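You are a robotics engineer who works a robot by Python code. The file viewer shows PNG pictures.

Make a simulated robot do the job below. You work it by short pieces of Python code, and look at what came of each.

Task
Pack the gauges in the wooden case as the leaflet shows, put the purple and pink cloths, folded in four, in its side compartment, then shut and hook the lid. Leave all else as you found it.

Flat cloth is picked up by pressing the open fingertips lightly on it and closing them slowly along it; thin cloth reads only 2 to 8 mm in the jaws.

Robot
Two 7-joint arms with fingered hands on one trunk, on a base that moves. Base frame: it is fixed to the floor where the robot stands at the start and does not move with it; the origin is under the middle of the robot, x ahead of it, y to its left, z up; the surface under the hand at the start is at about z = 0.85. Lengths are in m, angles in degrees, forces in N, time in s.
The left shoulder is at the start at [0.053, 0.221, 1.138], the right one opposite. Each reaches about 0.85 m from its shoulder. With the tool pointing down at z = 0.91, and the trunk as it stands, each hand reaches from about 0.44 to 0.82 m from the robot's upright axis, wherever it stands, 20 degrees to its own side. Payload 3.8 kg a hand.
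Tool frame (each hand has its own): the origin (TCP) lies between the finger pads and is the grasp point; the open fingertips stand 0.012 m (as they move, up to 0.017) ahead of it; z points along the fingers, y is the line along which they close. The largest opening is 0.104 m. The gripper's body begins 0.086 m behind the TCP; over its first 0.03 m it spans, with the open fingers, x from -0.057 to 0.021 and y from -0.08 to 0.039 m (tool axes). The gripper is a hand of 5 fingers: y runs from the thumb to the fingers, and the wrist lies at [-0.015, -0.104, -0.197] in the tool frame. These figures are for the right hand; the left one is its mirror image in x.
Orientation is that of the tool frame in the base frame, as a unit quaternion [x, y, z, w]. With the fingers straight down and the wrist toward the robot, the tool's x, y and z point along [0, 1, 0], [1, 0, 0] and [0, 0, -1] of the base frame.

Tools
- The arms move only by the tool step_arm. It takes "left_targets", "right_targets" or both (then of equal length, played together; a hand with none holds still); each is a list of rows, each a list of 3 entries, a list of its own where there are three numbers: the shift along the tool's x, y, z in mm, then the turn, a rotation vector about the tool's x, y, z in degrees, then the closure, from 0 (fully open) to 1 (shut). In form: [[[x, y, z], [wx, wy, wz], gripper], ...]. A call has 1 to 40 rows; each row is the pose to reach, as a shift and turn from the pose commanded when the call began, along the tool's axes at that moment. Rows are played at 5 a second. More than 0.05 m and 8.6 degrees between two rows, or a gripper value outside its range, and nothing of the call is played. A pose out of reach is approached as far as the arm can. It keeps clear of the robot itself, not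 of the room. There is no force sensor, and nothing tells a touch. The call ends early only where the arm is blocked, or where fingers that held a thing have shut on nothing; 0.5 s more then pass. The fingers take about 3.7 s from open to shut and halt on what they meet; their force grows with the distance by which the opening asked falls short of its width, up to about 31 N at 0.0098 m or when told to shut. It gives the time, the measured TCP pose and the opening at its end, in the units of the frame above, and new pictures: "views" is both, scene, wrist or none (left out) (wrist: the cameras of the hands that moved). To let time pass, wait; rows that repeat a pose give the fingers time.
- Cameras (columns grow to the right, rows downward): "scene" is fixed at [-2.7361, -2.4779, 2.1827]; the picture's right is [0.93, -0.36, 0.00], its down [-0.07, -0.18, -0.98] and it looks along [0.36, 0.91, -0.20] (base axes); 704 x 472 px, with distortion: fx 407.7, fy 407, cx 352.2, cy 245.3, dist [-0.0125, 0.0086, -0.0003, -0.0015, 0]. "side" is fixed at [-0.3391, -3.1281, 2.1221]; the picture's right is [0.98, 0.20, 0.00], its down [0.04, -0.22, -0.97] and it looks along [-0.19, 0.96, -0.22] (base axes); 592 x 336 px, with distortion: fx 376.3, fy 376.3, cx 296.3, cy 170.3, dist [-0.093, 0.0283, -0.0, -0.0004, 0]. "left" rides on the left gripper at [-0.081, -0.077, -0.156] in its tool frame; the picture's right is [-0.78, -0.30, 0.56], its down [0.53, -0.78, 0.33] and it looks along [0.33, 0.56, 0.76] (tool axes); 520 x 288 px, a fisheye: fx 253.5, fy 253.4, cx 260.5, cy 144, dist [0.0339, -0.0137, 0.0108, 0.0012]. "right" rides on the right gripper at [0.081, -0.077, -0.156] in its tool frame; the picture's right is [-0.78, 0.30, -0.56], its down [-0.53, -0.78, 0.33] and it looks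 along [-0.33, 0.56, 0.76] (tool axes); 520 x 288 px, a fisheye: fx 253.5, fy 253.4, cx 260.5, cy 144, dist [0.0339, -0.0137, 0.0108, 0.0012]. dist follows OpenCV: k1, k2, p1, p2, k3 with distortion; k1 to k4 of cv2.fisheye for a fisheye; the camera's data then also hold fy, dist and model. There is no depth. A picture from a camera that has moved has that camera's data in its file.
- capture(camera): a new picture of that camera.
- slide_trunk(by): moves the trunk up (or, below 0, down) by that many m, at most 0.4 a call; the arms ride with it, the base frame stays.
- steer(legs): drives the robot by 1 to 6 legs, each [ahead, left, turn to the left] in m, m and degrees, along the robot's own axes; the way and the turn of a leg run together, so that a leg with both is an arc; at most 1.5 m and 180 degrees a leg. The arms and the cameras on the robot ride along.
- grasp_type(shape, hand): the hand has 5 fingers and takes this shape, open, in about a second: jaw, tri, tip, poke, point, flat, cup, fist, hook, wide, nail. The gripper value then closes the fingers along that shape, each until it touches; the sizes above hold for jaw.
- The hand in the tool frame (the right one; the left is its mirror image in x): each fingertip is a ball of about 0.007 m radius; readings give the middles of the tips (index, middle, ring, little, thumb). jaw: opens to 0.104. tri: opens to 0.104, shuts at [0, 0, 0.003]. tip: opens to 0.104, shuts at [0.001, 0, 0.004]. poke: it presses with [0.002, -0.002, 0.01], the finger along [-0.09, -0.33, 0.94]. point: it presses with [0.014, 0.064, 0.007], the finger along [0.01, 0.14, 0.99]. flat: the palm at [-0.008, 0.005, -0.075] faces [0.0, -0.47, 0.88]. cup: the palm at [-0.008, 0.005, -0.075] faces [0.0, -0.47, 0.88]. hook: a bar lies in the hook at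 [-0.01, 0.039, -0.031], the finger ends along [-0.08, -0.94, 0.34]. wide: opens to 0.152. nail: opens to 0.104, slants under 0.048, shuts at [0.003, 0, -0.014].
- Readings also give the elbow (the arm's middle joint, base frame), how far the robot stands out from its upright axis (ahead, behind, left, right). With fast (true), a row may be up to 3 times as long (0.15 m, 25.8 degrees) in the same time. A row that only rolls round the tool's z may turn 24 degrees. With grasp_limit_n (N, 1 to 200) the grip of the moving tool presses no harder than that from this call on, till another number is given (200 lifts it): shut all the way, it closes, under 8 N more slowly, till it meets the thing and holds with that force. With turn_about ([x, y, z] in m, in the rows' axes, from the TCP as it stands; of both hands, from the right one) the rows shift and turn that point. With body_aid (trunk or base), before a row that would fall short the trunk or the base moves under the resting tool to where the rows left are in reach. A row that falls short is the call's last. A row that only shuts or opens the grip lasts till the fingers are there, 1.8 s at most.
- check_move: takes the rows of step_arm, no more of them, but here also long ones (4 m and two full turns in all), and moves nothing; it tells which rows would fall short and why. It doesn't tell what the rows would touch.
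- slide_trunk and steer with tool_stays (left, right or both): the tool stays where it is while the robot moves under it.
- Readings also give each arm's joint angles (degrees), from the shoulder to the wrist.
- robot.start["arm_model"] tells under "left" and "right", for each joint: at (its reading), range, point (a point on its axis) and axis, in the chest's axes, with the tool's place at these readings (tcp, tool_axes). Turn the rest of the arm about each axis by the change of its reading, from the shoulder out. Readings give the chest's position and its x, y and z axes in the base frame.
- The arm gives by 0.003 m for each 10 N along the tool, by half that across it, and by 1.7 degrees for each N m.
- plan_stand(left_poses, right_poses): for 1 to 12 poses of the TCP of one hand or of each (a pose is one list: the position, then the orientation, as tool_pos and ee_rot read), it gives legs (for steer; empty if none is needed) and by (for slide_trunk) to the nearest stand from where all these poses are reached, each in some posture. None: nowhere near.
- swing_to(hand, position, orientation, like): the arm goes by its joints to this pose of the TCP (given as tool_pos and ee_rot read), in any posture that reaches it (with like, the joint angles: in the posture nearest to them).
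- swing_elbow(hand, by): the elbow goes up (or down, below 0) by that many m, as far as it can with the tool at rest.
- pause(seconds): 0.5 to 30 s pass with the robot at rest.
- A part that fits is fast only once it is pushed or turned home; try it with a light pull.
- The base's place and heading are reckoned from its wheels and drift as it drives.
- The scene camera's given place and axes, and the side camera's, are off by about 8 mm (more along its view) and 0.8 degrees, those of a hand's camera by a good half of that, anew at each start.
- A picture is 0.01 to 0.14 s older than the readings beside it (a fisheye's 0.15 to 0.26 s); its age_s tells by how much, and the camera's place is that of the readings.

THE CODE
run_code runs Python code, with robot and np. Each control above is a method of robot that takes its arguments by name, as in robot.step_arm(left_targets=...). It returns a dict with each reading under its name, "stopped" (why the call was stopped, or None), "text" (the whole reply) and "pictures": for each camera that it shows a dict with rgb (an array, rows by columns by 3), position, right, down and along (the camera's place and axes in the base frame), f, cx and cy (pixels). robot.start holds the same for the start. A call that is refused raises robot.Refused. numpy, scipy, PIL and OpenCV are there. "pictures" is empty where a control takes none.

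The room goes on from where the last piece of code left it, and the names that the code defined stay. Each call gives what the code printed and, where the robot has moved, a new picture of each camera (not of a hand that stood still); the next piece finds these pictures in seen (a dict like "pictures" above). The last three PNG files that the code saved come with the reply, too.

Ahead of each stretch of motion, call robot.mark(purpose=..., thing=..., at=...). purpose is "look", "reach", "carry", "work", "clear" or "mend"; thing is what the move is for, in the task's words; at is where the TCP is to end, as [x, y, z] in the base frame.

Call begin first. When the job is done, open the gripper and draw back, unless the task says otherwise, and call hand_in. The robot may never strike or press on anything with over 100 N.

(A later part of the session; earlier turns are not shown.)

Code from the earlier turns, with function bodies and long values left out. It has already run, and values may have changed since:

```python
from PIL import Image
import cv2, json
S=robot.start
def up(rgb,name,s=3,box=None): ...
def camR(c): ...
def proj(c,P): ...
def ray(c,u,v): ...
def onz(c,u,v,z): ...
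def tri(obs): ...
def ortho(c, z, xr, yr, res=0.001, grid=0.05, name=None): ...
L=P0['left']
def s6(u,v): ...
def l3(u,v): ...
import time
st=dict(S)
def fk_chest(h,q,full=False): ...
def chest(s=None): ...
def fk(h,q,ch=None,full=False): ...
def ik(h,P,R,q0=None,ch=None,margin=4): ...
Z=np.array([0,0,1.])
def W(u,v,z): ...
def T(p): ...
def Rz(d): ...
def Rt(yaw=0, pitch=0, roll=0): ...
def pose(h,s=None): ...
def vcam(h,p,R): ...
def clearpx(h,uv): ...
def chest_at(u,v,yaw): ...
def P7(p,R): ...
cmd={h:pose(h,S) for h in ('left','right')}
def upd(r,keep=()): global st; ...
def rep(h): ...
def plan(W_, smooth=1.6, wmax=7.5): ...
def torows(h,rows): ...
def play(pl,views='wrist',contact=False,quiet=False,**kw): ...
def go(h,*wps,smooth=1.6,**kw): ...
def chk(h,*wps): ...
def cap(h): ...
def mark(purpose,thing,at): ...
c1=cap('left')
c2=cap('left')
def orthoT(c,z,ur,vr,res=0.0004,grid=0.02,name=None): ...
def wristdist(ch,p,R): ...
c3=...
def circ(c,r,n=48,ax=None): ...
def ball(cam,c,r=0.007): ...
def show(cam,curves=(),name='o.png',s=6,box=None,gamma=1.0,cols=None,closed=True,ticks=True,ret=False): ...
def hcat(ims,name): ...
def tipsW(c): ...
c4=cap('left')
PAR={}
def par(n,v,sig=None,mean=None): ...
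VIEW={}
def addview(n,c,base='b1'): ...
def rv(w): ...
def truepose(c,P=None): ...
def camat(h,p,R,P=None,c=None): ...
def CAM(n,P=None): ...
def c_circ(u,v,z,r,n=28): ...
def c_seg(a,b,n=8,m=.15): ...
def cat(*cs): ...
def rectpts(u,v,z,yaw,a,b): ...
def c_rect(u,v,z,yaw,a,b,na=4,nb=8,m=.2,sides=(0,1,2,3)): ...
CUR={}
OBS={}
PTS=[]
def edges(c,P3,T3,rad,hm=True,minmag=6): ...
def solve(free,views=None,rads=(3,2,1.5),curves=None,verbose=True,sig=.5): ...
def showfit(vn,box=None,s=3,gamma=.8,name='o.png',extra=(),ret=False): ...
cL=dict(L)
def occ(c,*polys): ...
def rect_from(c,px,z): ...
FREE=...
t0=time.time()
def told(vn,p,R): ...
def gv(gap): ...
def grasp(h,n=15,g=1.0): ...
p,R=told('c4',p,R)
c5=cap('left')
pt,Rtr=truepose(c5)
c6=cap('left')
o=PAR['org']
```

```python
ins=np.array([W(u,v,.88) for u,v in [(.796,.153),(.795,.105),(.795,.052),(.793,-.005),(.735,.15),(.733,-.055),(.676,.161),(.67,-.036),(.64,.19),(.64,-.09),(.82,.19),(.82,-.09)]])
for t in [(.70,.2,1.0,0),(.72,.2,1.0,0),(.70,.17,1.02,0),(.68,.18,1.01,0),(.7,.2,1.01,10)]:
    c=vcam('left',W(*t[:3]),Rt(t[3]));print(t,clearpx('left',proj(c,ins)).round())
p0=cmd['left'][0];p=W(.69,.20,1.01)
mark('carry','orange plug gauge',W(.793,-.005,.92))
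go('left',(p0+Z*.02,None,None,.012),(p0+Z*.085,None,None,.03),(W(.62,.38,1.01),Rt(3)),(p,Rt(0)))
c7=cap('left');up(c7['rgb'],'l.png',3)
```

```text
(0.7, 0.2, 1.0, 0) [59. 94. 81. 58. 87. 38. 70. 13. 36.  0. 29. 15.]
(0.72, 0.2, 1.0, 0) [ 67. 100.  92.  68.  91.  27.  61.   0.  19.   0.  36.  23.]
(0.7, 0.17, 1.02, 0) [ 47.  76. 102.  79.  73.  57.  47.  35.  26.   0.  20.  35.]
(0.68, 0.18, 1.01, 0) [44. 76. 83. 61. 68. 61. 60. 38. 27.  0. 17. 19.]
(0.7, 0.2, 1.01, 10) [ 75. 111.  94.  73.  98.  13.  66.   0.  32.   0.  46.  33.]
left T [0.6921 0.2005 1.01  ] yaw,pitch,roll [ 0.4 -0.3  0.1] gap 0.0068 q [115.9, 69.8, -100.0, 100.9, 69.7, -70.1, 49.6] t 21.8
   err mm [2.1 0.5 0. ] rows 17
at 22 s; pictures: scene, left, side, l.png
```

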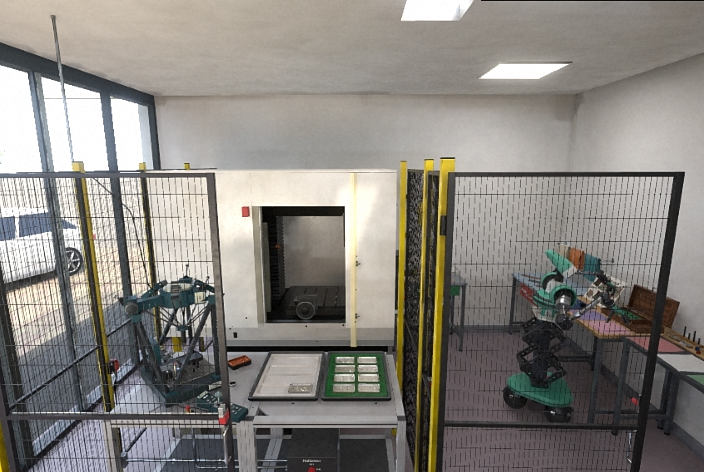

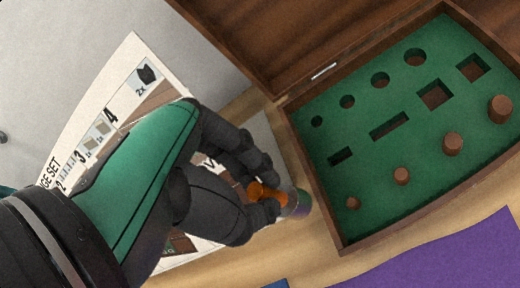

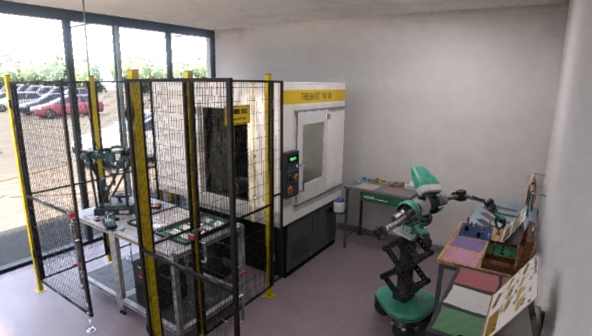

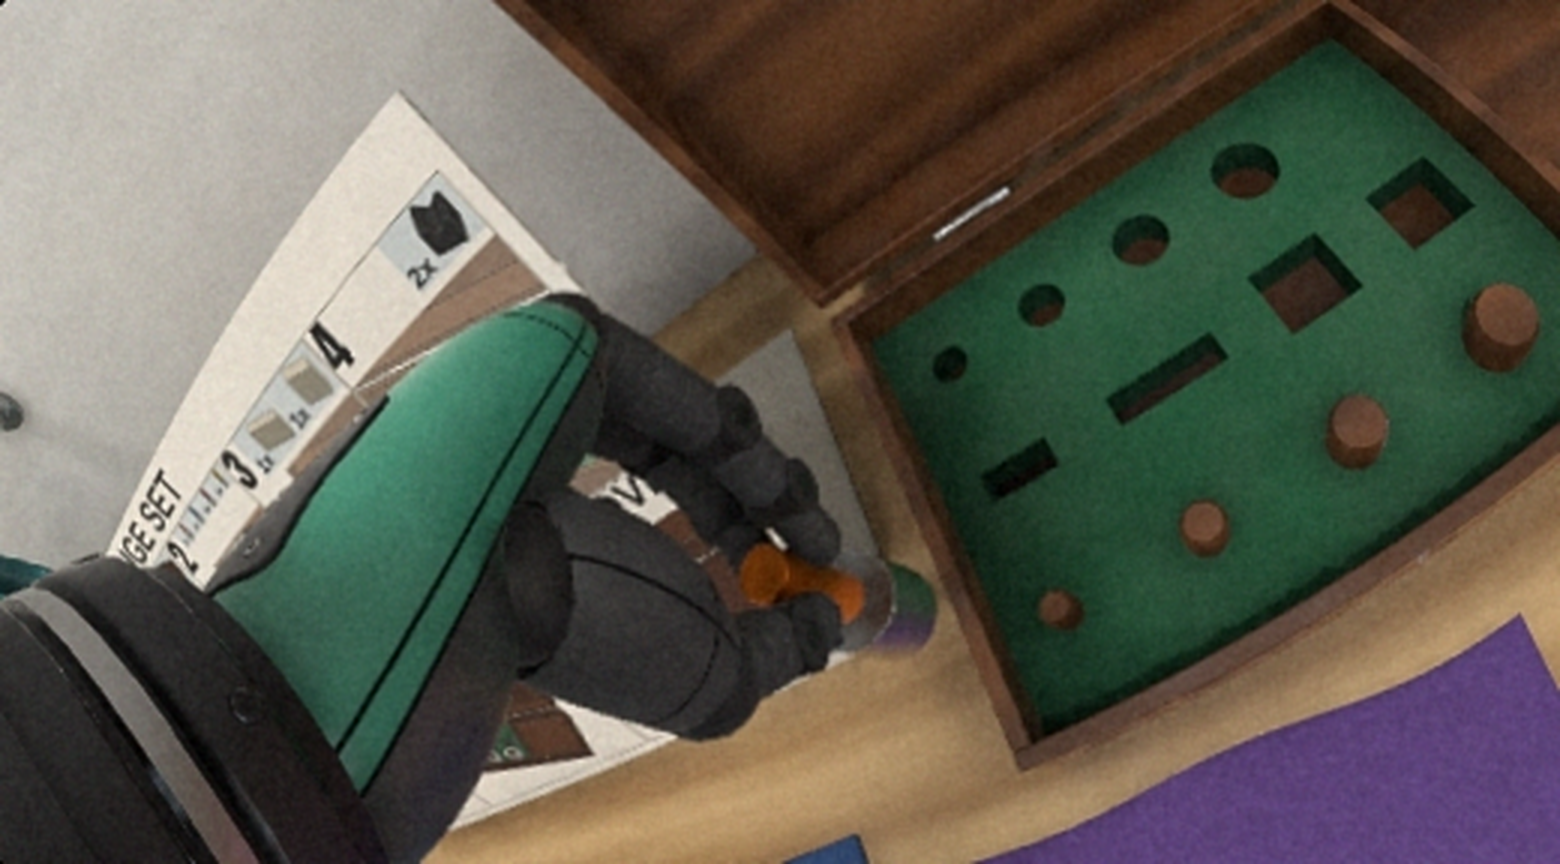

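```python
addview('c7',c7);occ(c7,[(230,105),(285,170),(315,190),(315,220),(245,255)])
A=CAM('L');B=CAM('c7')
pairs=dict(h1=((950,158),(950,363)),h2=((1016,135),(1041,304)),h3=((1090,109),(1141,240)),h4=((1174,84),(1245,170)),s1=((967,225),(1020,468)),s2=((1072,193),(1167,379)),b1=((1180,158),(1305,283)),b2=((1280,129),(1420,202)),p1=((957,296),(1055,606)),p2=((1054,268),(1203,521)),p3=((1165,236),(1359,421)),p4=((1290,201),(1507,313)),
 FLtop=((908,376),(1017,750)),FLbot=((941,408),(1025,770)),BLtop=((880,112),(833,320)),gBL=((912,137),(873,345)),gBR=((1283,13),(1333,40)),lidBL=((876,98),(820,305)),purFR=((1258,401),(1521,614)))
TP={}
for k,(a,b) in pairs.items():
    p,e=tri([(A,*l3(*a)),(B,*l3(*b))]);TP[k]=T(p);print(k,T(p),e)
```

```text
h1 [0.813  0.1587 0.8659] [array([ 0.1, -0.1]), array([-0.1,  0.2])]
h2 [0.8118 0.1077 0.8659] [array([ 0.2, -0.3]), array([-0.1,  0.4])]
h3 [0.8077 0.0526 0.8698] [array([ 0.1, -0.2]), array([-0. ,  0.3])]
h4 [ 0.8071 -0.0081  0.8685] [array([ 0.2, -0.6]), array([-0. ,  0.9])]
s1 [0.7469 0.1541 0.8683] [array([ 0.3, -0.2]), array([-0.3,  0.5])]
s2 [0.7455 0.0812 0.8667] [array([ 0.2, -0.3]), array([-0.2,  0.5])]
b1 [0.7456 0.0078 0.8675] [array([ 0.2, -0.5]), array([-0.1,  0.7])]
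b2 [ 0.7438 -0.0592  0.8689] [array([ 0.2, -0.6]), array([-0.,  1.])]
p1 [0.6838 0.1642 0.8837] [array([-0.1,  0. ]), array([ 0.1, -0.1])]
p2 [0.6827 0.1014 0.8835] [array([ 0.3, -0.3]), array([-0.3,  0.6])]
p3 [0.6802 0.0332 0.8866] [array([ 0.5, -0.7]), array([-0.4,  1.3])]
p4 [ 0.6786 -0.0415  0.8881] [array([ 0.4, -0.9]), array([-0.3,  1.5])]
FLtop [0.6412 0.2019 0.8807] [array([ 0.4, -0.2]), array([-0.5,  0.4])]
FLbot [0.6373 0.2079 0.8342] [array([-3.2,  1. ]), array([ 4.3, -2.9])]
BLtop [0.8392 0.19   0.9094] [array([ 0.2, -0.3]), array([-0.3,  0.5])]
gBL [0.8519 0.1878 0.862 ] [array([-0.4,  0.3]), array([ 0.4, -0.7])]
gBR [ 0.846  -0.1039  0.8624] [array([ 0. , -0.1]), array([0. , 0.1])]
lidBL [0.844  0.189  0.9182] [array([-0.2,  0.1]), array([ 0.2, -0.3])]
purFR [0.5886 0.0067 0.8432] [array([ 0.6, -0.6]), array([-0.6,  1.2])]
at 22 s; pictures: none, as the robot has not moved
```

```python
p=W(.80,-.006,.982)
print(ik('left',p,Rt(0)),ik('left',W(.805,-.006,.915),Rt(0)))
go('left',(W(.76,.05,1.0),Rt(0)),(p,Rt(0),None,.025))
c8=cap('left');up(c8['rgb'],'l.png',3)
```

```text
(array([106.3049,  23.6919, -98.471 ,  54.6502,  70.789 , -64.7626,  51.5527]), np.float64(0.00032219389844730383), np.float64(8.988994826855425e-05)) (array([ 100.3024,   22.6044, -100.182 ,   52.5144,   67.8278,  -58.7122,   53.9433]), np.float64(0.0003500189923992849), np.float64(8.422108929996962e-05))
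left T [ 0.7994 -0.0062  0.9826] yaw,pitch,roll [-0.1  0.2  0.1] gap 0.0074 q [106.0, 24.1, -97.6, 55.4, 69.8, -65.2, 51.8] t 24.2
   err mm [-0.6 -0.2  0.6] rows 9
at 24 s; pictures: scene, left, side, l.png
```

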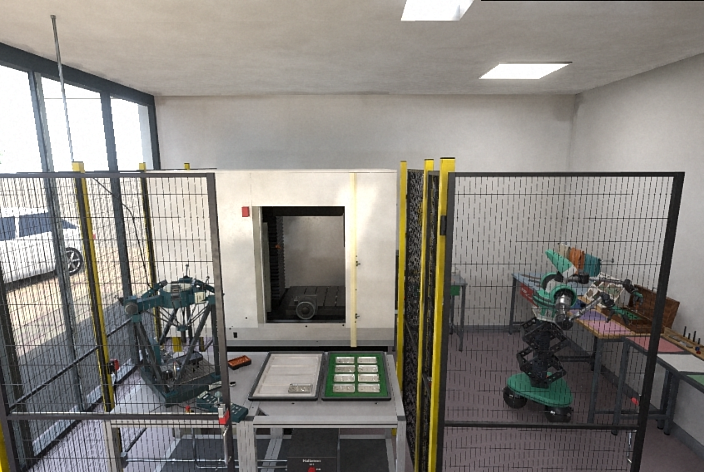

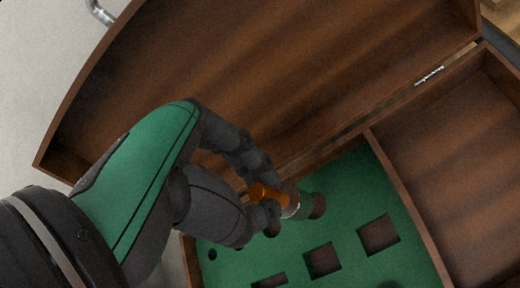

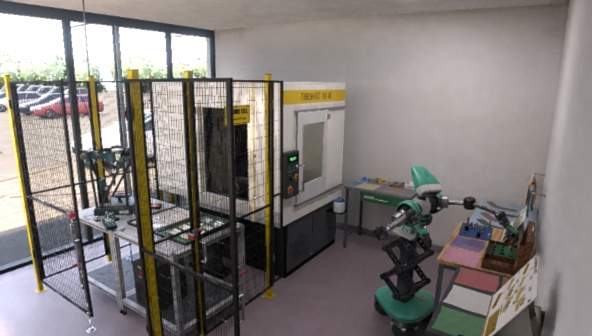

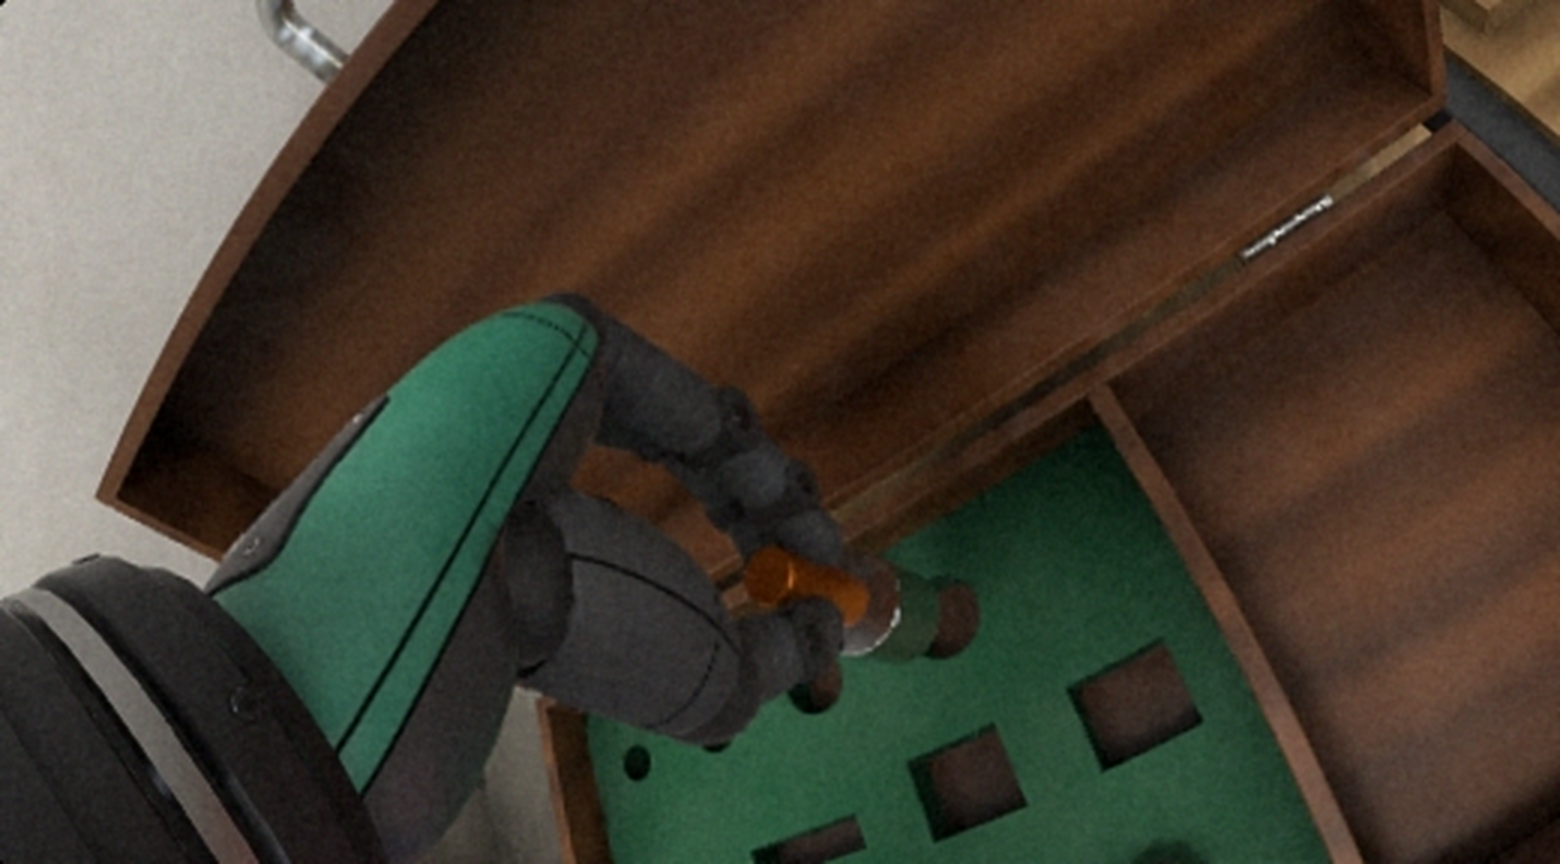

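```python
addview('c8',c8);occ(c8,[(230,105),(285,170),(316,190),(316,222),(278,225),(245,255)])
C=CAM('c8')
for k,a,b in [('h1',(950,363),(636,763)),('b1',(1305,283),(967,783)),('b2',(1420,202),(1135,703)),('gBR',(1333,40),(1100,425)),('divB',(1329,6),(1099,392)),('BLtop',(833,320),(538,700))]:
    p,e=tri([(B,*l3(*a)),(C,*l3(*b))]);print(k,T(p),e)
zg0=.872
def at(px,z,c=B): return T(onz(c,*l3(*px),z))[:2]
par('zg',[zg0],.01);par('cyaw',[-.015],.05);par('hp',[.02],.01)
for k,r in zip(['h1','h2','h3','h4'],[.008,.0105,.013,.016]):
    par(k,[*at(pairs[k][1],zg0),r],.01);CUR[k]=lambda P,k=k:c_circ(*P[k][:2],P['zg'][0],P[k][2],24)
for k,r in zip(['p1','p2','p3','p4'],[.0065,.0085,.011,.0135]):
    par(k,[*at(pairs[k][1],zg0+.02),r],.01);CUR[k]=lambda P,k=k:c_circ(*P[k][:2],P['zg'][0]+P['hp'][0],P[k][2],20)
for k,ab in zip(['s1','s2','b1','b2'],[(.014,.032),(.014,.052),(.034,.038),(.034,.038)]):
    par(k,[*at(pairs[k][1],zg0),*ab],.01);CUR[k]=lambda P,k=k:c_rect(*P[k][:2],P['zg'][0],P['cyaw'][0],*P[k][2:],na=4 if k[0]=='s' else 8,nb=8)
INS=['h1','h2','h3','h4','s1','s2','b1','b2','p1','p2','p3','p4']
OBS['c7']=INS+['mat'];OBS['c8']=['h1','h3','h4','s2','b1','b2'];OBS['L']=['mat','r1','r2','sS']+INS
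OBS['c5']=['mat','r3','r4','orgB','blu','bluB','sS','sL']
solve(['zg','cyaw','hp']+INS+['vc7'],['c7'],rads=(3,2),curves=INS)
F2=['zg','cyaw','hp']+INS
solve(F2+['vc7','vc8','vL'],['c7','c8','L'],rads=(5,3,2))
ALL=FREE+F2+['vc5','vc6','vc7','vc8']
solve(ALL,rads=(2,1.5))
for k in ALL: print(k,PAR[k])
showfit('c7',(270,0,520,260),5,name='a.png');showfit('c8',(190,120,450,288),6,name='b.png')
```

```text
h1 [0.8071 0.1572 0.8758] [array([-0.2, -0.2]), array([0.2, 0.2])]
b1 [0.7438 0.0099 0.8746] [array([-0.4, -0.3]), array([0.5, 0.4])]
b2 [ 0.7427 -0.0558  0.8759] [array([-0.6, -0.4]), array([0.8, 0.6])]
gBR [ 0.8347 -0.0919  0.8789] [array([-0.5, -0.3]), array([0.7, 0.5])]
divB [ 0.8402 -0.0972  0.8932] [array([0.2, 0.1]), array([-0.2, -0.1])]
BLtop [0.8504 0.1928 0.8976] [array([-0.2, -0.2]), array([0.2, 0.2])]
L 297 mad px 0.07 pose err mm/deg [-0.9  0.5  0.3] [ 0.11 -0.01  0.01]
L 78 mad px 0.19 pose err mm/deg [0.2 2.9 5.7] [ 0.58 -0.57  0.26]
c1 6 mad px 0.84 pose err mm/deg [ 2.9 -1.  -1.6] [ 0.02 -2.09 -1.22]
c2 99 mad px 0.16 pose err mm/deg [-2.8 -0.1  4.9] [ 1.22 -2.6   0.89]
c3 10 mad px 0.63 pose err mm/deg [-0.3 -9.  -4.1] [-1.81  1.23 -1.21]
mleft [ 0.0051 -0.0013 -0.0055 -0.0088 -0.0313  0.0219]
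b0 [ 0.0255  0.039  -0.0502]
zm [0.8584]
mat [0.5246 0.5145 0.0121 0.2792 0.3442]
hr [0.0196]
r1 [0.4233 0.3436 0.0205 0.0299]
r2 [0.4428 0.5584 0.0261 0.0111]
r3 [0.5906 0.5666 0.0386 0.0122]
r4 [0.5874 0.4368 0.0339 0.0212]
org [0.5538 0.6304 0.0839 0.0063 0.0401 0.0146]
blu [0.4744 0.5185 0.0639 0.0061 0.0361 0.0178]
red [0.426  0.6423 0.0826 0.0068 0.03   0.009 ]
yel [0.6099 0.6535 0.1016 0.0068 0.03   0.007 ]
sS [ 0.5888  0.3356 -0.0099  0.0119  0.0311  0.0179]
sL [ 0.4882  0.5709 -0.6855  0.0084  0.0509  0.0323]
lfBR [0.7186 0.2635 0.8716]
lfBL [1.3285 1.1765 0.2132]
lfTL [0.8611 0.6328 1.1267]
vL [ 0.0012  0.0026  0.0057  0.0101 -0.0099  0.0045]
vc1 [ 0.0024 -0.002  -0.0016  0.0003 -0.0364 -0.0212]
vc2 [-0.0026  0.0009  0.0049  0.0213 -0.0454  0.0156]
vc3 [-0.0035 -0.0083 -0.0041 -0.0316  0.0215 -0.021 ]
vc4 [-0.0117  0.0044 -0.0082  0.0049  0.0578  0.0243]
zg [0.897]
cyaw [-0.0204]
hp [0.0161]
h1 [0.8173 0.1445 0.0089]
h2 [0.809  0.0929 0.0111]
h3 [0.8113 0.0389 0.0132]
h4 [ 0.8095 -0.0159  0.0194]
s1 [0.7456 0.1531 0.014  0.032 ]
s2 [0.757  0.0807 0.0073 0.0521]
b1 [ 0.3684 -0.0113  0.2267  0.0316]
b2 [ 0.7584 -0.0727  0.0353  0.0353]
p1 [0.6765 0.1512 0.0106]
p2 [0.6791 0.0877 0.0048]
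p3 [0.6772 0.0287 0.0132]
p4 [ 0.6769 -0.0507  0.0123]
vc5 [0. 0. 0. 0. 0. 0.]
vc6 [0. 0. 0. 0. 0. 0.]
vc7 [0. 0. 0. 0. 0. 0.]
vc8 [0. 0. 0. 0. 0. 0.]
at 24 s; pictures: a.png, b.png
```

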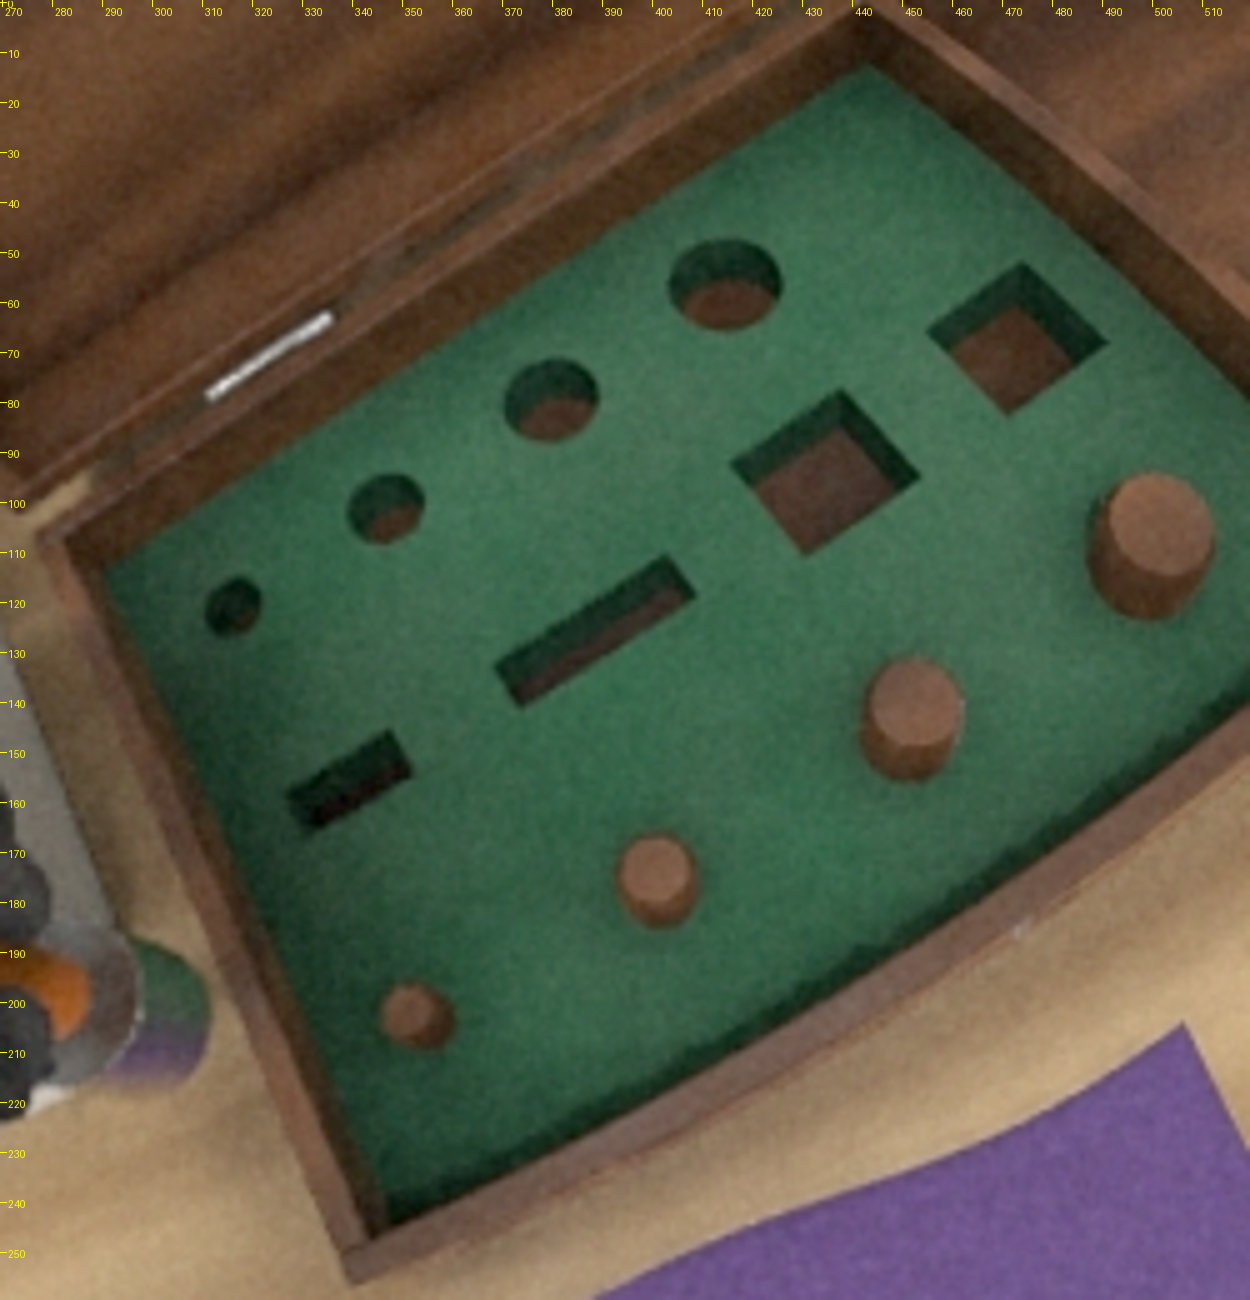

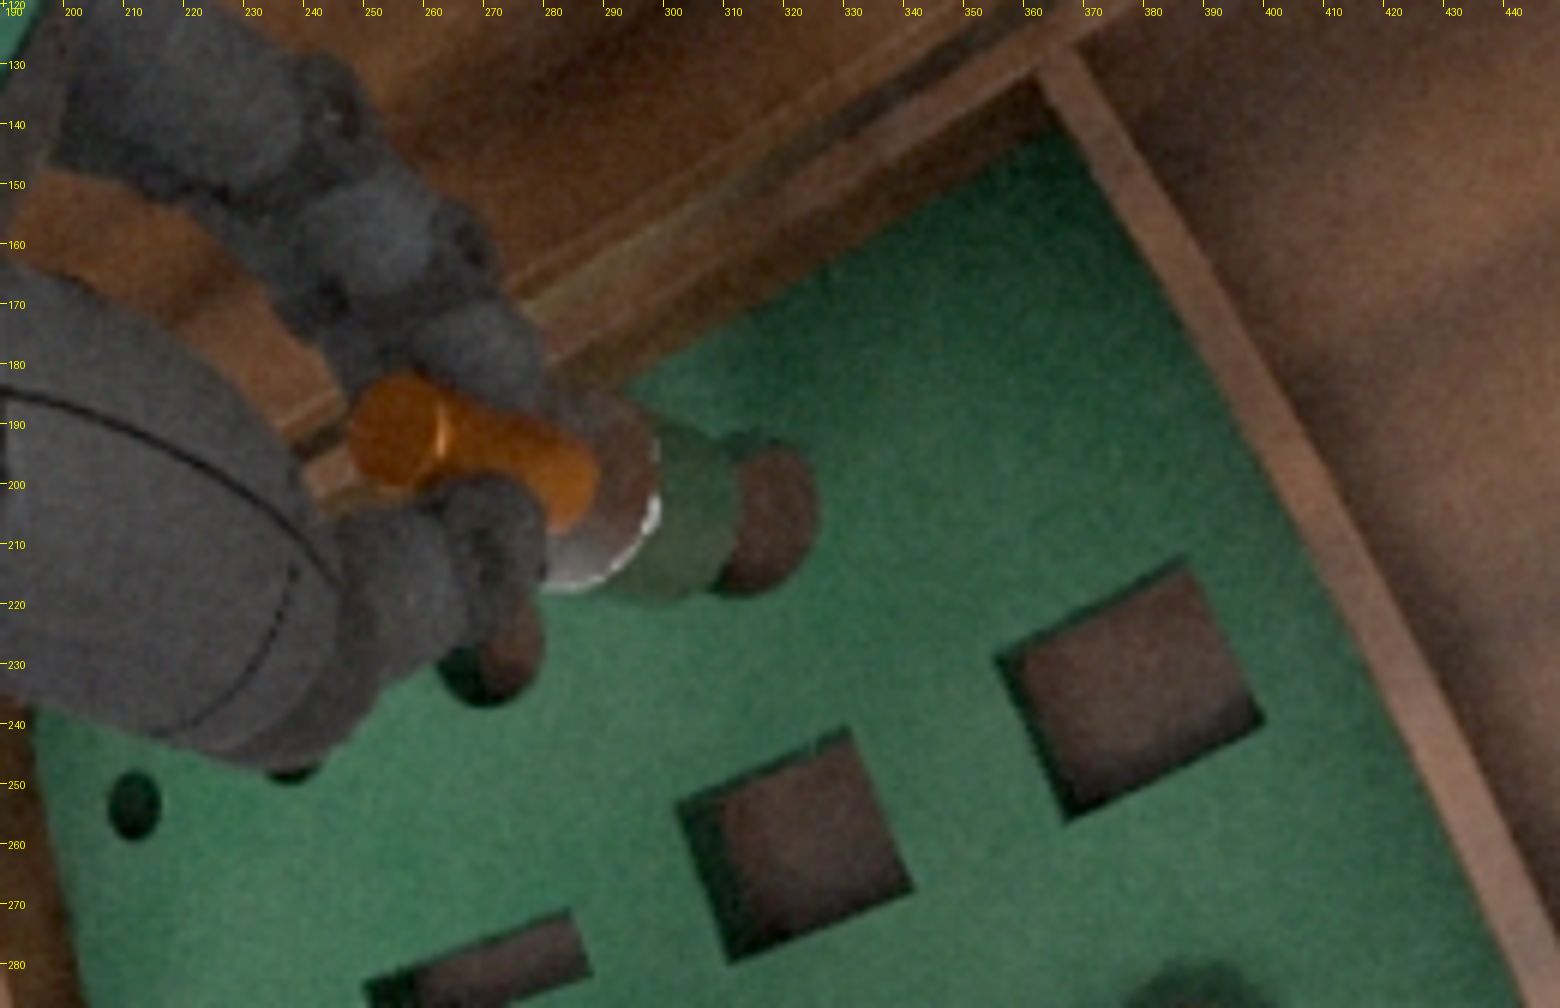

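```python
good=dict(mleft=[0.0004,-0.0011,-0.0011,-0.0086,-0.0002,0.0019],b0=[-0.0018,0.002,-0.0049],zm=[.8508],mat=[0.4967,0.4642,0.0299,0.2701,0.3505],hr=[.016],r1=[0.4039,0.3533,0.0195,0.0075],r2=[0.3957,0.501,0.0225,0.0094],r3=[0.545,0.5321,0.0252,0.0121],r4=[0.5361,0.4373,0.0282,0.0147],org=[0.5388,0.5984,0.0683,0.0073,0.0287,0.0151],blu=[0.45,0.4932,0.0654,0.0074,0.0276,0.0124],red=[0.4041,0.6192,0.0712,0.0072,0.03,0.009],yel=[0.5949,0.623,0.0716,0.0068,0.03,0.007],sS=[0.6136,0.348,0.0399,0.0115,0.0299,0.0378],sL=[0.4764,0.5805,-0.6939,0.0116,0.0497,0.0389],lfBR=[0.7124,0.2325,0.8524],lfBL=[0.7161,0.648,0.858],lfTL=[0.8783,0.6513,1.1103],vL=[-0.0007,0.0008,0.0002,0.0021,-0.0001,0.0002],vc1=[-0.0001,0.0005,0.0018,0.0013,-0.0016,0.0004],vc2=[0.0007,-0.0012,0.001,-0.0014,-0.0066,0.0002],vc3=[-0.0008,0.0005,-0.0017,-0.0003,0.0034,-0.0028],vc4=[0.0002,-0.0005,-0.0012,-0.0012,0.0028,0.0035])
for k,v in good.items(): PAR[k]=np.array(v,float)
par('b1',np.zeros(3),1e-6);del PAR['b2'],CUR['b1'],CUR['b2']
solve(['vc5','vc6'],['c5','c6'],rads=(4,2))
B=CAM('c7');zg0=.875
def at(px,z): return T(onz(B,*l3(*px),z))[:2]
pairs['k1']=pairs['b1'];pairs['k2']=pairs['b2']
par('zg',[zg0],.01);par('cyaw',[-.015],.05);par('hp',[.02],.01)
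for k,r in zip(['h1','h2','h3','h4'],[.008,.0105,.013,.016]): par(k,[*at(pairs[k][1],zg0),r],.01)
for k,r in zip(['p1','p2','p3','p4'],[.0065,.0085,.011,.0135]): par(k,[*at(pairs[k][1],zg0+.02),r],.01)
for k,ab in zip(['s1','s2','k1','k2'],[(.014,.032),(.014,.052),(.034,.038),(.034,.038)]):
    par(k,[*at(pairs[k][1],zg0),*ab],.01);CUR[k]=lambda P,k=k:c_rect(*P[k][:2],P['zg'][0],P['cyaw'][0],*P[k][2:],na=4 if k[0]=='s' else 8,nb=8)
INS=['h1','h2','h3','h4','s1','s2','k1','k2','p1','p2','p3','p4']
OBS['c7']=INS+['mat'];OBS['c8']=['h1','h3','h4','s2','k1','k2'];OBS['L']=['mat','r1','r2','sS']+INS
solve(['cyaw']+INS,['c7'],rads=(3,2),curves=INS)
F2=['zg','cyaw','hp']+INS
solve(['vc8','vL'],['c8','L'],rads=(5,3))
solve(F2+['vc7','vc8','vL'],['c7','c8','L'],rads=(3,2))
ALL=FREE+F2+['vc5','vc6','vc7','vc8']
solve(ALL,rads=(2,1.5))
for k in ALL: print(k,PAR[k])
showfit('c7',(270,0,520,260),5,name='a.png');showfit('c8',(190,120,450,288),6,name='b.png')
```

```text
c5 172 mad px 0.13 pose err mm/deg [ 0.8 -0.8 -0.2] [ 0.06  0.13 -0.36]
c6 154 mad px 0.11 pose err mm/deg [ 1.1 -0.5 -2.8] [ 0.02 -0.03 -0.21]
c7 288 mad px 0.08 pose err mm/deg [0. 0. 0.] [0. 0. 0.]
c8 75 mad px 0.1 pose err mm/deg [-1.1 -2.2  2.3] [-0.01  0.06  0.13]
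L 297 mad px 0.09 pose err mm/deg [1.1 0.2 1.5] [-0.03  0.01  0.28]
c7 288 mad px 0.08 pose err mm/deg [-0.4  0.5 -1.5] [ 0.1  -0.05 -0.14]
c8 75 mad px 0.08 pose err mm/deg [-1.6 -2.4  0.3] [-0.03  0.05  0.03]
L 297 mad px 0.09 pose err mm/deg [0.1 0.7 0.1] [ 0.08 -0.01  0.16]
L 297 mad px 0.08 pose err mm/deg [-0.4  0.4  0.4] [ 0.1  -0.04  0.06]
c1 38 mad px 0.1 pose err mm/deg [-0.4  0.6  2. ] [ 0.09 -0.13 -0.01]
c2 374 mad px 0.1 pose err mm/deg [ 0.7 -0.9  1.4] [-0.1  -0.4  -0.03]
c3 375 mad px 0.09 pose err mm/deg [-1.   0.  -1.3] [-0.05  0.16  0.02]
c4 236 mad px 0.09 pose err mm/deg [-0.  -0.1 -0.6] [-0.08  0.13  0.38]
c5 170 mad px 0.09 pose err mm/deg [ 0.5 -0.5  0.4] [ 0.05  0.13 -0.2 ]
c6 154 mad px 0.08 pose err mm/deg [ 0.8 -0.2 -2.2] [ 0.01 -0.03 -0.06]
c7 288 mad px 0.09 pose err mm/deg [ 0.1  0.9 -1. ] [ 0.09 -0.06 -0.07]
c8 75 mad px 0.08 pose err mm/deg [-1.  -1.1  0.9] [-0.    0.03  0.05]
mleft [ 0.0001 -0.001  -0.0012 -0.0074  0.0005  0.0028]
b0 [-0.0002  0.0019 -0.0009]
zm [0.8512]
mat [0.497  0.4643 0.0346 0.2703 0.3507]
hr [0.0162]
r1 [0.4047 0.3529 0.0195 0.0075]
r2 [0.3957 0.5005 0.0225 0.0094]
r3 [0.5449 0.5324 0.0252 0.0122]
r4 [0.5364 0.4375 0.0282 0.0148]
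org [0.5385 0.5989 0.0682 0.0073 0.0284 0.0151]
blu [0.4501 0.493  0.0648 0.0074 0.0281 0.0123]
red [0.4035 0.619  0.0712 0.0072 0.03   0.009 ]
yel [0.5945 0.6236 0.0718 0.0068 0.03   0.007 ]
sS [0.6144 0.3485 0.0443 0.0115 0.0299 0.038 ]
sL [ 0.4761  0.5806 -0.6885  0.0115  0.0497  0.0389]
lfBR [0.7138 0.2336 0.8531]
lfBL [0.7157 0.6492 0.8584]
lfTL [0.8762 0.6522 1.111 ]
vL [-0.0002  0.0005  0.0004  0.0017 -0.0007  0.001 ]
vc1 [-0.0001  0.0007  0.002   0.0016 -0.0023 -0.0001]
vc2 [ 0.0004 -0.0011  0.0014 -0.0017 -0.007  -0.0006]
vc3 [-0.001   0.0004 -0.0013 -0.0008  0.0028  0.0003]
vc4 [-0.0001 -0.0001 -0.0006 -0.0014  0.0023  0.0067]
zg [0.8737]
cyaw [-0.0147]
hp [0.0201]
h1 [0.8072 0.1588 0.0087]
h2 [0.8063 0.1088 0.0108]
h3 [0.8054 0.0547 0.0133]
h4 [ 0.8045 -0.0053  0.0158]
s1 [0.7441 0.1548 0.0142 0.032 ]
s2 [0.743  0.0828 0.0143 0.0524]
k1 [0.7437 0.0106 0.0324 0.0373]
k2 [ 0.7427 -0.0555  0.0324  0.0374]
p1 [0.6812 0.1642 0.0053]
p2 [0.6802 0.1029 0.007 ]
p3 [0.679  0.0357 0.0096]
p4 [ 0.6781 -0.0375  0.0122]
vc5 [ 0.0003 -0.0006  0.0004  0.0009  0.0023 -0.0034]
vc6 [ 0.0007 -0.0005 -0.0022  0.0002 -0.0006 -0.001 ]
vc7 [ 0.0004  0.0008 -0.001   0.0016 -0.001  -0.0012]
vc8 [-0.0013 -0.0006  0.0009 -0.      0.0005  0.0009]
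at 24 s; pictures: a.png, b.png
```

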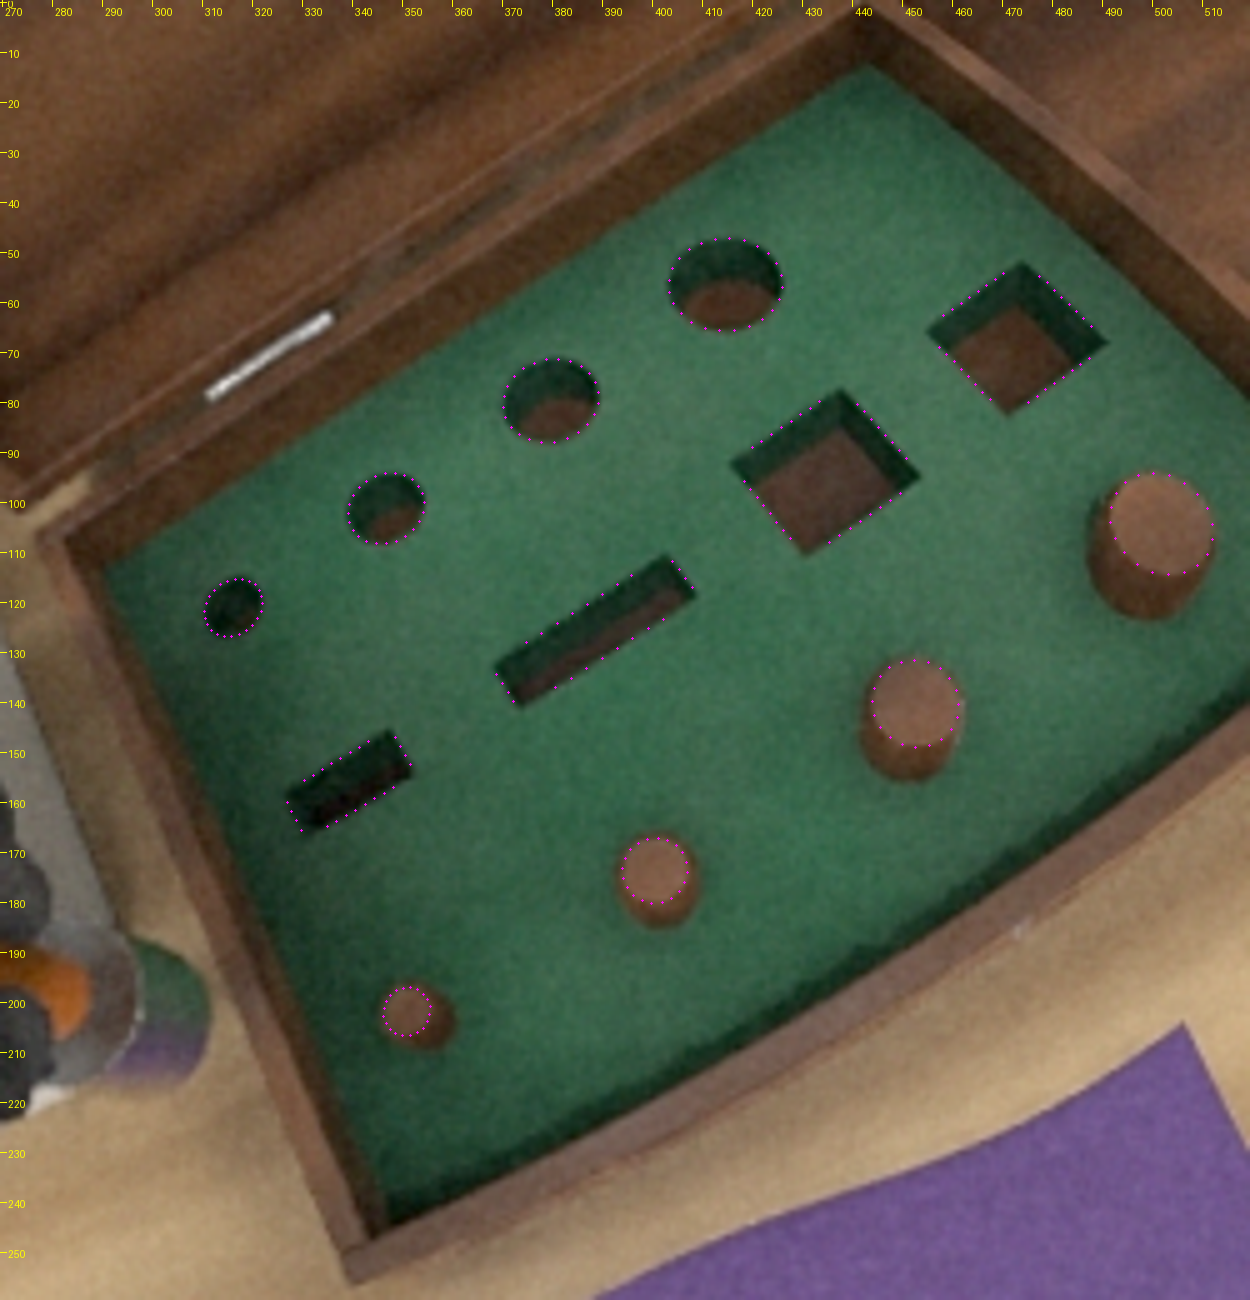

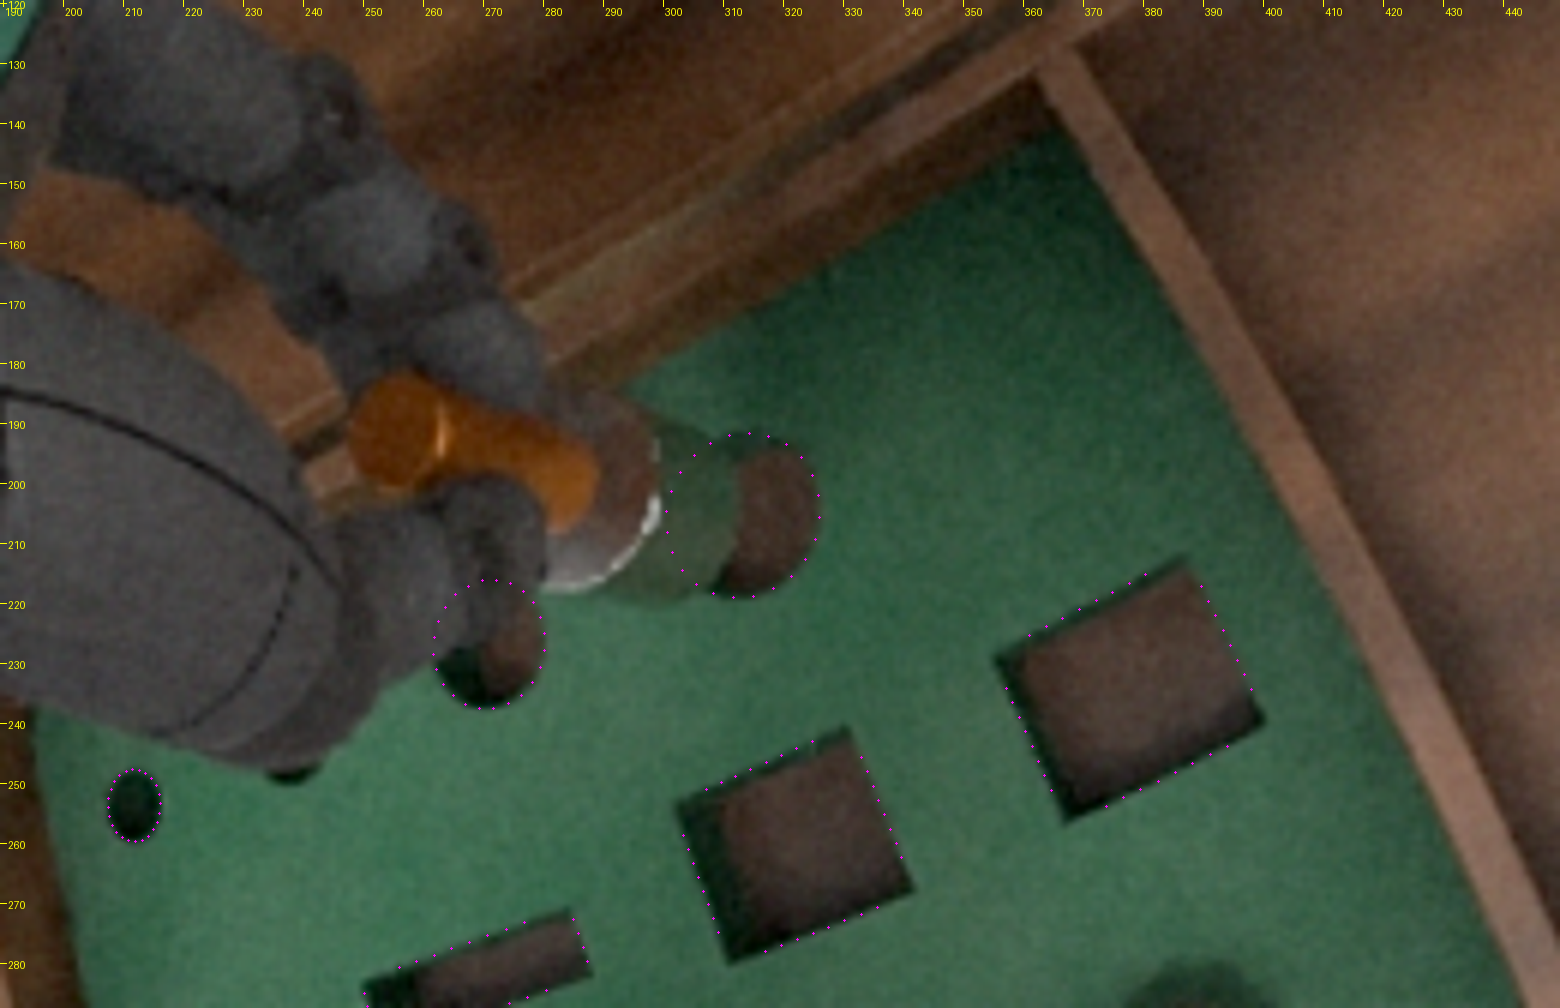

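```python
def arc(c,e1,e2,r,a0,a1,n):
    a=np.radians(np.linspace(a0,a1,n))[:,None]
    return c+r*(np.cos(a)*e1+np.sin(a)*e2),-np.sin(a)*e1+np.cos(a)*e2
def plug_geo(x,pt,Rr_):
    ax=np.array([x[2],x[3],1.]);ax/=np.linalg.norm(ax)
    top=np.array([x[0],x[1],.003])+ax*(x[4]-.003)
    return pt+Rr_@top,Rr_@ax
def plug_curve(x,pt,Rr_,campos,rb,Lb=.068,Lh=.04):
    top,ax=plug_geo(x,pt,Rr_);d=campos-top;e1=d-ax*(d@ax);e1/=np.linalg.norm(e1);e2=np.cross(ax,e1)
    cs=[arc(top,e1,e2,.0072,0,340,18),arc(top+ax*Lb,e1,e2,rb,-75,75,20),arc(top+ax*Lh,e1,e2,.007,-60,60,7)]
    if rb>.009: cs.append(arc(top+ax*Lh,e1,e2,rb,-85,85,16))
    return cat(*cs)
def fitplug(vn,x0,sig,rb,rads=(3,2,1.5),s=12,Lb=.068):
    c=VIEW[vn];pt,Rr_=truepose(c);cp=CAM(vn)['position'];k='@pl'+vn
    par(k,x0,sig);CUR[k]=lambda P:plug_curve(P[k],pt,Rr_,cp,rb,Lb)
    old=OBS[vn];OBS[vn]=[k];solve([k],[vn],rads=rads,verbose=False)
    im=showfit(vn,(238,168,330,232),s,gamma=.7,ret=True);OBS[vn]=old
    top,ax=plug_geo(PAR[k],pt,Rr_);bot=top+ax*Lb
    print(vn,'x,y mm',PAR[k][:2]*1000,'tilt deg',np.degrees(PAR[k][2:4]),'top z mm',round(PAR[k][4]*1000,2),'foot in tool',Rr_.T@(bot-pt)*1000,'foot',T(bot),'axis',T(ax))
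    return PAR[k].copy(),bot,ax,im
pt,Rr_=truepose(c5);t5=Rr_.T@(W(*PAR['org'][:2],PAR['zm'][0]+.068)-pt);print(t5)
x5,b,a,i5=fitplug('c5',[t5[0],t5[1],0,0,t5[2]],[.002,.002,.005,.005,.0002],.015)
pt,Rr_=truepose(c6);zt=pt[2]-(PAR['zm'][0]+.068)
x6,b,a,i6=fitplug('c6',[0,-.001,0,0,zt],[.002,.002,.01,.01,.0002],.015)
x7,b,a,i7=fitplug('c7',x6,[.0003,.0005,.05,.05,.003],.015)
x8,b8,a8,i8=fitplug('c8',x6,[.0003,.0005,.05,.05,.003],.015)
def vcat(ims,name=None):
    im=Image.new('RGB',(max(i.width for i in ims),sum(i.height for i in ims)));y=0
    for i in ims: im.paste(i,(0,y));y+=i.height
    if name: im.save(name)
    return im
hcat([vcat([i5,i7]),vcat([i6,i8])],'o.png')
print(c6['tips'],c7['tips'],c8['tips'])
```

```text
[-0.0002  0.0015 -0.0071]
c5 x,y mm [-0.2976  1.6983] tilt deg [-0.0158  0.0652] top z mm -7.14 foot in tool [-0.3135  1.7641 60.8617] foot [0.5387 0.5992 0.8512] axis [ 0.0002  0.006  -1.    ]
c6 x,y mm [ 0.868  -1.6704] tilt deg [-0.8165 -0.5506] top z mm -8.64 foot in tool [ 0.065  -2.212  59.3479] foot [0.5352 0.5986 0.8512] axis [-0.0091 -0.0091 -0.9999]
c7 x,y mm [ 0.8322 -1.6098] tilt deg [-1.4327 -0.5603] top z mm -9.85 foot in tool [-0.5462 -2.1488 58.1255] foot [0.6897 0.2011 0.9509] axis [-0.0153 -0.0215 -0.9997]
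c8 x,y mm [ 0.9009 -1.9884] tilt deg [-1.5193 -1.3372] top z mm -7.74 foot in tool [-0.6167 -3.324  60.2278] foot [ 0.7953 -0.0078  0.9232] axis [-0.0199 -0.0245 -0.9995]
[[-0.008, 0.0067, 0.0029], [0.0095, 0.008, 0.0039], [0.0249, -0.006, -0.0654], [0.0369, -0.0059, -0.0708], [0.0001, -0.0132, 0.0028]] [[-0.008, 0.0067, 0.0029], [0.0093, 0.0077, 0.0043], [0.0249, -0.0037, -0.066], [0.0365, -0.0056, -0.0695], [0.0001, -0.0132, 0.0028]] [[-0.0088, 0.0063, 0.0028], [0.0061, 0.0086, 0.0029], [0.0249, -0.0037, -0.066], [0.0365, -0.0056, -0.0695], [-0.0009, -0.0137, 0.0019]]
at 24 s; pictures: none, as the robot has not moved
```

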